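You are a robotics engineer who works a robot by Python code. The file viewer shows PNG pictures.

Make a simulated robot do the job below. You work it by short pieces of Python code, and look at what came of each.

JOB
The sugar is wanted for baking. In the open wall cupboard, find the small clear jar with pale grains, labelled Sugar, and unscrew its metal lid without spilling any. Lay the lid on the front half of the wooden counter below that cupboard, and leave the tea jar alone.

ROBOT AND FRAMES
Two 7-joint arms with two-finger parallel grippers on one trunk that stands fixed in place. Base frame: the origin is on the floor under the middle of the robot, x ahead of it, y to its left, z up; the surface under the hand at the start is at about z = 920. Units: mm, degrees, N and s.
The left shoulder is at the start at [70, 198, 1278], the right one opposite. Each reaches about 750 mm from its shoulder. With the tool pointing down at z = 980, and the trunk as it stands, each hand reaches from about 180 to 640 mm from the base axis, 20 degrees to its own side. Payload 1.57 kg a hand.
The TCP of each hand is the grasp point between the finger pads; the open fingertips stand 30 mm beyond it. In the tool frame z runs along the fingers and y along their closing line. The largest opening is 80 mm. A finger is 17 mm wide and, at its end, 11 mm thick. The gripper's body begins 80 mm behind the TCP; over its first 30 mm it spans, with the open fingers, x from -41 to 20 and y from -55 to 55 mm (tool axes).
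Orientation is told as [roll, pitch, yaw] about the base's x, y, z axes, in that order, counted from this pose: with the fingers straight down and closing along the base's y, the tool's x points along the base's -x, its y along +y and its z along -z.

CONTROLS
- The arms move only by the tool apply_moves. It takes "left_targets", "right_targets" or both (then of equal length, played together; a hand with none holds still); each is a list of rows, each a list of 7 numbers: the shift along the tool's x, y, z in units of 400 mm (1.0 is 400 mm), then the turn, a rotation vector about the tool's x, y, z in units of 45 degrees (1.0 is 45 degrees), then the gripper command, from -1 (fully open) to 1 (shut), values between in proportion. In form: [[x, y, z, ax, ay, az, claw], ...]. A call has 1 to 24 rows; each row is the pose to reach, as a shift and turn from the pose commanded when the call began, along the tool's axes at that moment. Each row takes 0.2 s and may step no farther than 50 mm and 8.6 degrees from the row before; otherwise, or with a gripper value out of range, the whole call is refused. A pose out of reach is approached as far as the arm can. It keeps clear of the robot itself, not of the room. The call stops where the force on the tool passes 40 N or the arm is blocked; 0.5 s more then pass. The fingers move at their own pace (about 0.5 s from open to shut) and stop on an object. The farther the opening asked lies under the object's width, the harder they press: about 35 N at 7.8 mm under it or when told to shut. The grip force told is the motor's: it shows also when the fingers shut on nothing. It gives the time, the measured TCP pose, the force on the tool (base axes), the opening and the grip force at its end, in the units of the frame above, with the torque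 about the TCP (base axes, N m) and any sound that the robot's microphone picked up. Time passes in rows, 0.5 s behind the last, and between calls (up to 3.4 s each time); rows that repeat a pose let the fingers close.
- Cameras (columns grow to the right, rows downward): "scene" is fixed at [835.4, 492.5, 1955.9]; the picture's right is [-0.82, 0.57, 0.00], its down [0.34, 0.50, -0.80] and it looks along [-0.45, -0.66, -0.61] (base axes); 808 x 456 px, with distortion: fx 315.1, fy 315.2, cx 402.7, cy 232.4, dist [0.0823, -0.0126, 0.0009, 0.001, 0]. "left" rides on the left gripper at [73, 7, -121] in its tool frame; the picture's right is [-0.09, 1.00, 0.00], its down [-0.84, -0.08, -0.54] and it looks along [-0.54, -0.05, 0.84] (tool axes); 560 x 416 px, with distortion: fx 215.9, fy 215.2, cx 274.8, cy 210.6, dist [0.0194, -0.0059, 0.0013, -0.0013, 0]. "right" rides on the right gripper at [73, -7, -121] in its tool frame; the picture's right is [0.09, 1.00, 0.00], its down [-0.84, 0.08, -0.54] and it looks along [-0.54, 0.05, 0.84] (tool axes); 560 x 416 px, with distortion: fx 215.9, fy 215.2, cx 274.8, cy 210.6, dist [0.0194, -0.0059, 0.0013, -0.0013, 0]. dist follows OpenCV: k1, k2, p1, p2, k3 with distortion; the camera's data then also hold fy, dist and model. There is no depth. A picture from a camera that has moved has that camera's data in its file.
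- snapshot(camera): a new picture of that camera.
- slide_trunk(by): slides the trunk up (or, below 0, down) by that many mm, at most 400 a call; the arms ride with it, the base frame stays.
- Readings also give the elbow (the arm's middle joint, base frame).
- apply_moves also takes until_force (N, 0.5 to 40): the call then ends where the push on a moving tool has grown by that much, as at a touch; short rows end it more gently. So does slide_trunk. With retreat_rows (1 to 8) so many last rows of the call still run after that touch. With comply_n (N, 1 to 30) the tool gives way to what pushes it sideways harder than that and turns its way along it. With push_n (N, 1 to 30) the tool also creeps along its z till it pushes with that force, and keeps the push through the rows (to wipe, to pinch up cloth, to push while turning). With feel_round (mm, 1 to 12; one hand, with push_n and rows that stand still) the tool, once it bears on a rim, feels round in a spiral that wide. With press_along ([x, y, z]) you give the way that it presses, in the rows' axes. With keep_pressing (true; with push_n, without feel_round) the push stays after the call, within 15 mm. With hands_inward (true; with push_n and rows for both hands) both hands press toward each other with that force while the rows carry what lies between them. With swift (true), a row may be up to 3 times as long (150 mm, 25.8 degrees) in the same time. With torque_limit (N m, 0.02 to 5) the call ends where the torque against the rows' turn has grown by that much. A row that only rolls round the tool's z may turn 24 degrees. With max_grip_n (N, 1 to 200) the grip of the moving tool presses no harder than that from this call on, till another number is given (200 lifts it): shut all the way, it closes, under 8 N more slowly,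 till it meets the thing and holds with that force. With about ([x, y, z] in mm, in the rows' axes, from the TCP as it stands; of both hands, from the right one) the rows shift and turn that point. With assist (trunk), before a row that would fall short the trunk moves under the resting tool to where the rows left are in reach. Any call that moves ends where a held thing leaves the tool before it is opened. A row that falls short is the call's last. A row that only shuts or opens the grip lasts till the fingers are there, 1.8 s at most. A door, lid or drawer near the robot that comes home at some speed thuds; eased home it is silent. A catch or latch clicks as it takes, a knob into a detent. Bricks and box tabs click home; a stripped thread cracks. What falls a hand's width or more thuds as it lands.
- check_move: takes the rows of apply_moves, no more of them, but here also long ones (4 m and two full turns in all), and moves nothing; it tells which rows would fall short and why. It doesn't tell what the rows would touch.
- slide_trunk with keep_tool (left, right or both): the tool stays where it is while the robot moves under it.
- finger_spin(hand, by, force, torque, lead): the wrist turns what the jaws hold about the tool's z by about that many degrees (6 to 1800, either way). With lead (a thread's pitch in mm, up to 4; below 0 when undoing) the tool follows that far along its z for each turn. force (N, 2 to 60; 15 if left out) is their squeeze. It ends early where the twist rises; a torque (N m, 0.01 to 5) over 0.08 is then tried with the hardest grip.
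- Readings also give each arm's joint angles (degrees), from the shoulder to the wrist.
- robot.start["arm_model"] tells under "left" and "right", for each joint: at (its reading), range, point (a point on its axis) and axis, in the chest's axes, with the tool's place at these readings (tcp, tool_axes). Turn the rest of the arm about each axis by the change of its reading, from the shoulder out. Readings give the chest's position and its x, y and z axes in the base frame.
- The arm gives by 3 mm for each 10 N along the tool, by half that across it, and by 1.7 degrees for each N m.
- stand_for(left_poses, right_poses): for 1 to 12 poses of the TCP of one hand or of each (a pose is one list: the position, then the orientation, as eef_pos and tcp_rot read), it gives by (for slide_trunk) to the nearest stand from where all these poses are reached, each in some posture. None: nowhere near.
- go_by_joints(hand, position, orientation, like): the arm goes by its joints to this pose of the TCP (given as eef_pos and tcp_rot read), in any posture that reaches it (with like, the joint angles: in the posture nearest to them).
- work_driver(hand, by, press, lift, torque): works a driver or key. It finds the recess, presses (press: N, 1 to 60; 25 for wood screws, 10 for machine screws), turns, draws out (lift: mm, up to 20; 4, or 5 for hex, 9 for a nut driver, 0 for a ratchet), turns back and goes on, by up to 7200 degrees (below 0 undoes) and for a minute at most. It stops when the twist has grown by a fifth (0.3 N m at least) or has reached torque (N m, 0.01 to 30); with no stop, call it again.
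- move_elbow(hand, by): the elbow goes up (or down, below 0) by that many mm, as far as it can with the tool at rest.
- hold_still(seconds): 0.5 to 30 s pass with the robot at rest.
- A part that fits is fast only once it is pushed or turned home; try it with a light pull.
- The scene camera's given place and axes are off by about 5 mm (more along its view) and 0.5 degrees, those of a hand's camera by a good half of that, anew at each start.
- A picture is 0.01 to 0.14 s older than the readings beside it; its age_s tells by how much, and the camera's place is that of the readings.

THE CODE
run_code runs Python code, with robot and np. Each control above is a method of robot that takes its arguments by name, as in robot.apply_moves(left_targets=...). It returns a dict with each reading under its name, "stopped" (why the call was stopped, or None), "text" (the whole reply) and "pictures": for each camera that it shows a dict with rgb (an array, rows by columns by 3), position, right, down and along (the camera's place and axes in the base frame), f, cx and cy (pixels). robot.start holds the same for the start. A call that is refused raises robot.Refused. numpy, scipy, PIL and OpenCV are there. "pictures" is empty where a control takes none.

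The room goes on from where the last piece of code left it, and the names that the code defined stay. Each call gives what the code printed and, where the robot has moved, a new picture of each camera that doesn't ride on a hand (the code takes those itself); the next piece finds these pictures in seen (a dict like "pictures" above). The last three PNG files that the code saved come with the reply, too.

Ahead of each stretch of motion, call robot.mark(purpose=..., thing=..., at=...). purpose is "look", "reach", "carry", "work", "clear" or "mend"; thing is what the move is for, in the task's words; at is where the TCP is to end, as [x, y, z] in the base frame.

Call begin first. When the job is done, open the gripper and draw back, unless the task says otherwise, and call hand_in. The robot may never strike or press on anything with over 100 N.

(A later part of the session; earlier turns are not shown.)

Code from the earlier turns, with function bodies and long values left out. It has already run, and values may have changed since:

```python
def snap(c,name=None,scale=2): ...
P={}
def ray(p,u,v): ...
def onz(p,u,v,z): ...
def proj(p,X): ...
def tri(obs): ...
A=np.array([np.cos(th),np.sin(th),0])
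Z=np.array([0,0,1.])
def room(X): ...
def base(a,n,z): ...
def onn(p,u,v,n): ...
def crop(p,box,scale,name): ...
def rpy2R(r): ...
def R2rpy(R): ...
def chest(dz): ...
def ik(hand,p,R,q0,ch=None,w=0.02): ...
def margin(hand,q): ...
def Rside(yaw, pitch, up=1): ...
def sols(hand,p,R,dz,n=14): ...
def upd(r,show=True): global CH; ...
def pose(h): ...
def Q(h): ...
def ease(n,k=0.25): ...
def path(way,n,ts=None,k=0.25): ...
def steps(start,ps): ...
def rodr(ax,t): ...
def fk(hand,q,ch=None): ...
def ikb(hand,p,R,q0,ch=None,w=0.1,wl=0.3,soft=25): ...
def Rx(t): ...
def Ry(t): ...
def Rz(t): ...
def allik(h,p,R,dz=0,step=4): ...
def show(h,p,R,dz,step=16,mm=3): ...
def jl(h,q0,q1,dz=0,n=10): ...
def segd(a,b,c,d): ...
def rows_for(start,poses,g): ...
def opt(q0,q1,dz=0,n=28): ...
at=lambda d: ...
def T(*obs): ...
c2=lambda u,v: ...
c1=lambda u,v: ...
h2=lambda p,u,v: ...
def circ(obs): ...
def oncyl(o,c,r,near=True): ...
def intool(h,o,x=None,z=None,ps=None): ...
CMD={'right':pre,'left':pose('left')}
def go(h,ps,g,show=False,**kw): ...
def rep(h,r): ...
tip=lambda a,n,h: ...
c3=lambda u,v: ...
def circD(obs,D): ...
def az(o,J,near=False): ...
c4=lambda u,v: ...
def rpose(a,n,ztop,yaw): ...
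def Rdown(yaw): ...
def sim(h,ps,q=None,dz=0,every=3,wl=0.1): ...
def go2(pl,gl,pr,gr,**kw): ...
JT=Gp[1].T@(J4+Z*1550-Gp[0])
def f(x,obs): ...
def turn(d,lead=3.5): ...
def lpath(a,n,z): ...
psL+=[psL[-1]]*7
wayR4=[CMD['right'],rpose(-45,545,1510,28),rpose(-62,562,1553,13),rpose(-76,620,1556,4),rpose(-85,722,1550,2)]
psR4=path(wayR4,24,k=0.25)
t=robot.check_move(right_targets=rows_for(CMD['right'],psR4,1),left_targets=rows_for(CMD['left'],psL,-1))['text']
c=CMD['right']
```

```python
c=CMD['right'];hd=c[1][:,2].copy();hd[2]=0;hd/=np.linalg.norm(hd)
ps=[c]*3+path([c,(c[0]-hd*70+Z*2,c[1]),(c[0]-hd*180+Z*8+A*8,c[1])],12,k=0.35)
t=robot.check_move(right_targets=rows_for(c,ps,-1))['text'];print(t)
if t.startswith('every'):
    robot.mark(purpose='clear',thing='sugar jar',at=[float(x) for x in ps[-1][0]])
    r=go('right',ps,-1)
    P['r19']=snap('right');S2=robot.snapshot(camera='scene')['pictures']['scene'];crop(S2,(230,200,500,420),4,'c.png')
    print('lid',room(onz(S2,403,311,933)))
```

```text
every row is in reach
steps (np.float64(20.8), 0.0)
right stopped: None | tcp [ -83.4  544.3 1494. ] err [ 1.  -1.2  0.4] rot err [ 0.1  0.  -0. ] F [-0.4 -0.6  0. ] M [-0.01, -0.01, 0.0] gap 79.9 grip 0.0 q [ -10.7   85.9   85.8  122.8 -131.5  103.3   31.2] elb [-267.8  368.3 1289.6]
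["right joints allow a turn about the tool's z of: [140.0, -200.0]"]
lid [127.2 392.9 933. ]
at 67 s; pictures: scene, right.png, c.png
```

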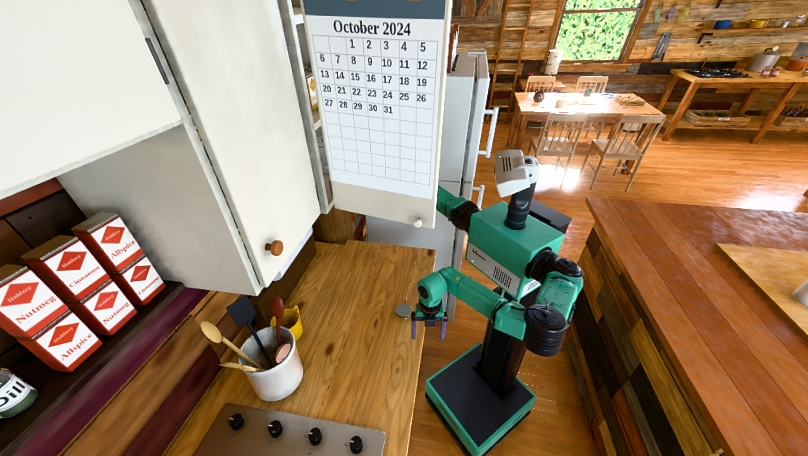

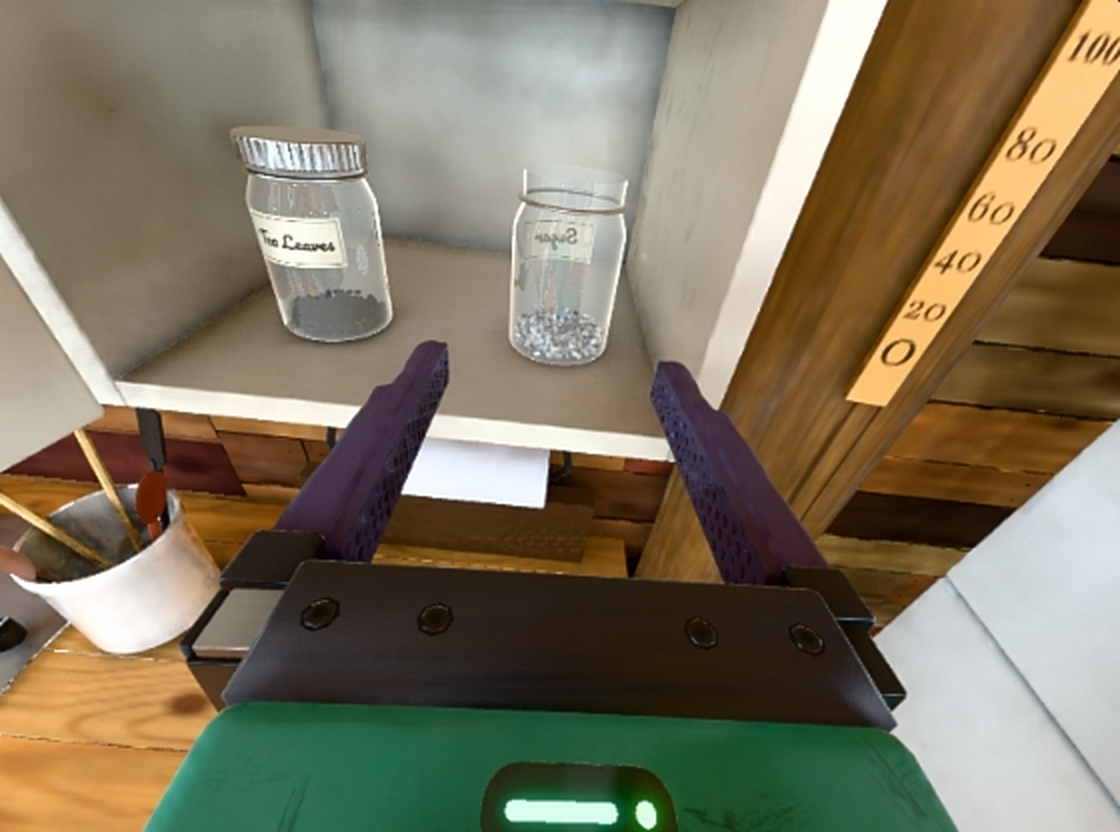

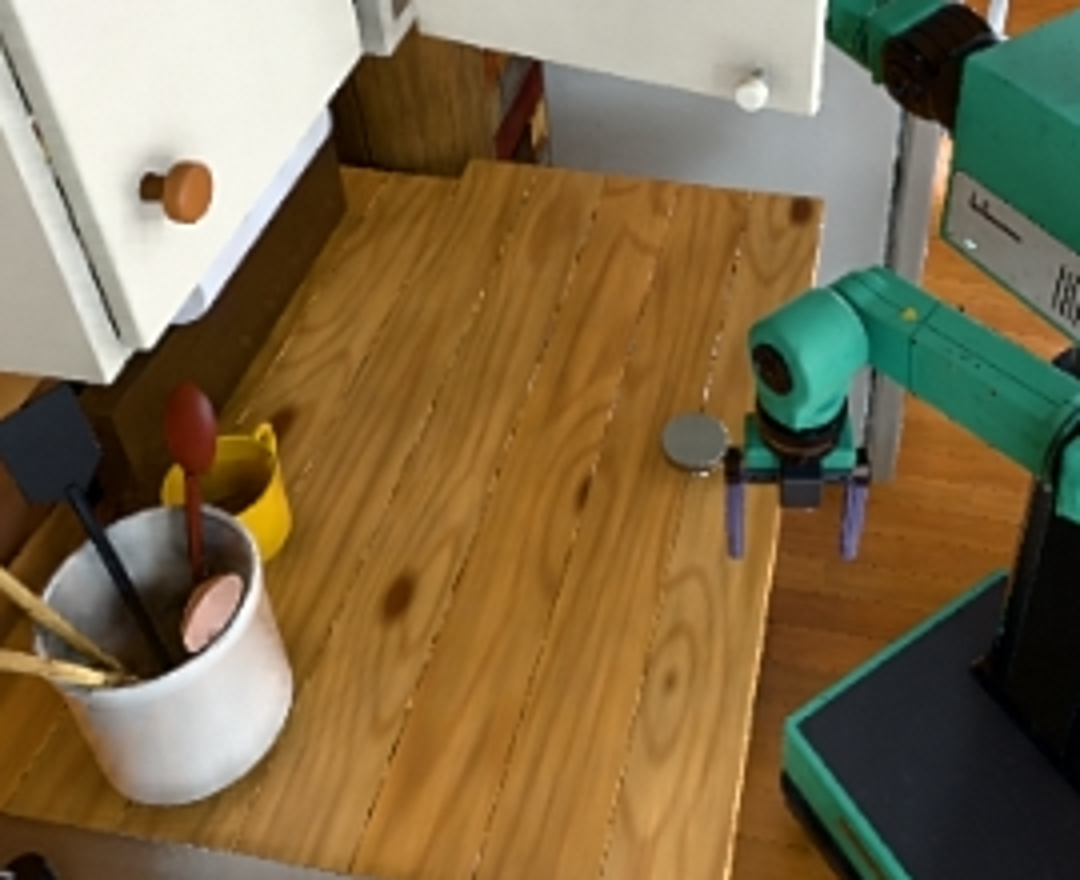

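Request:
hand_in()

```text
Handed in.
```

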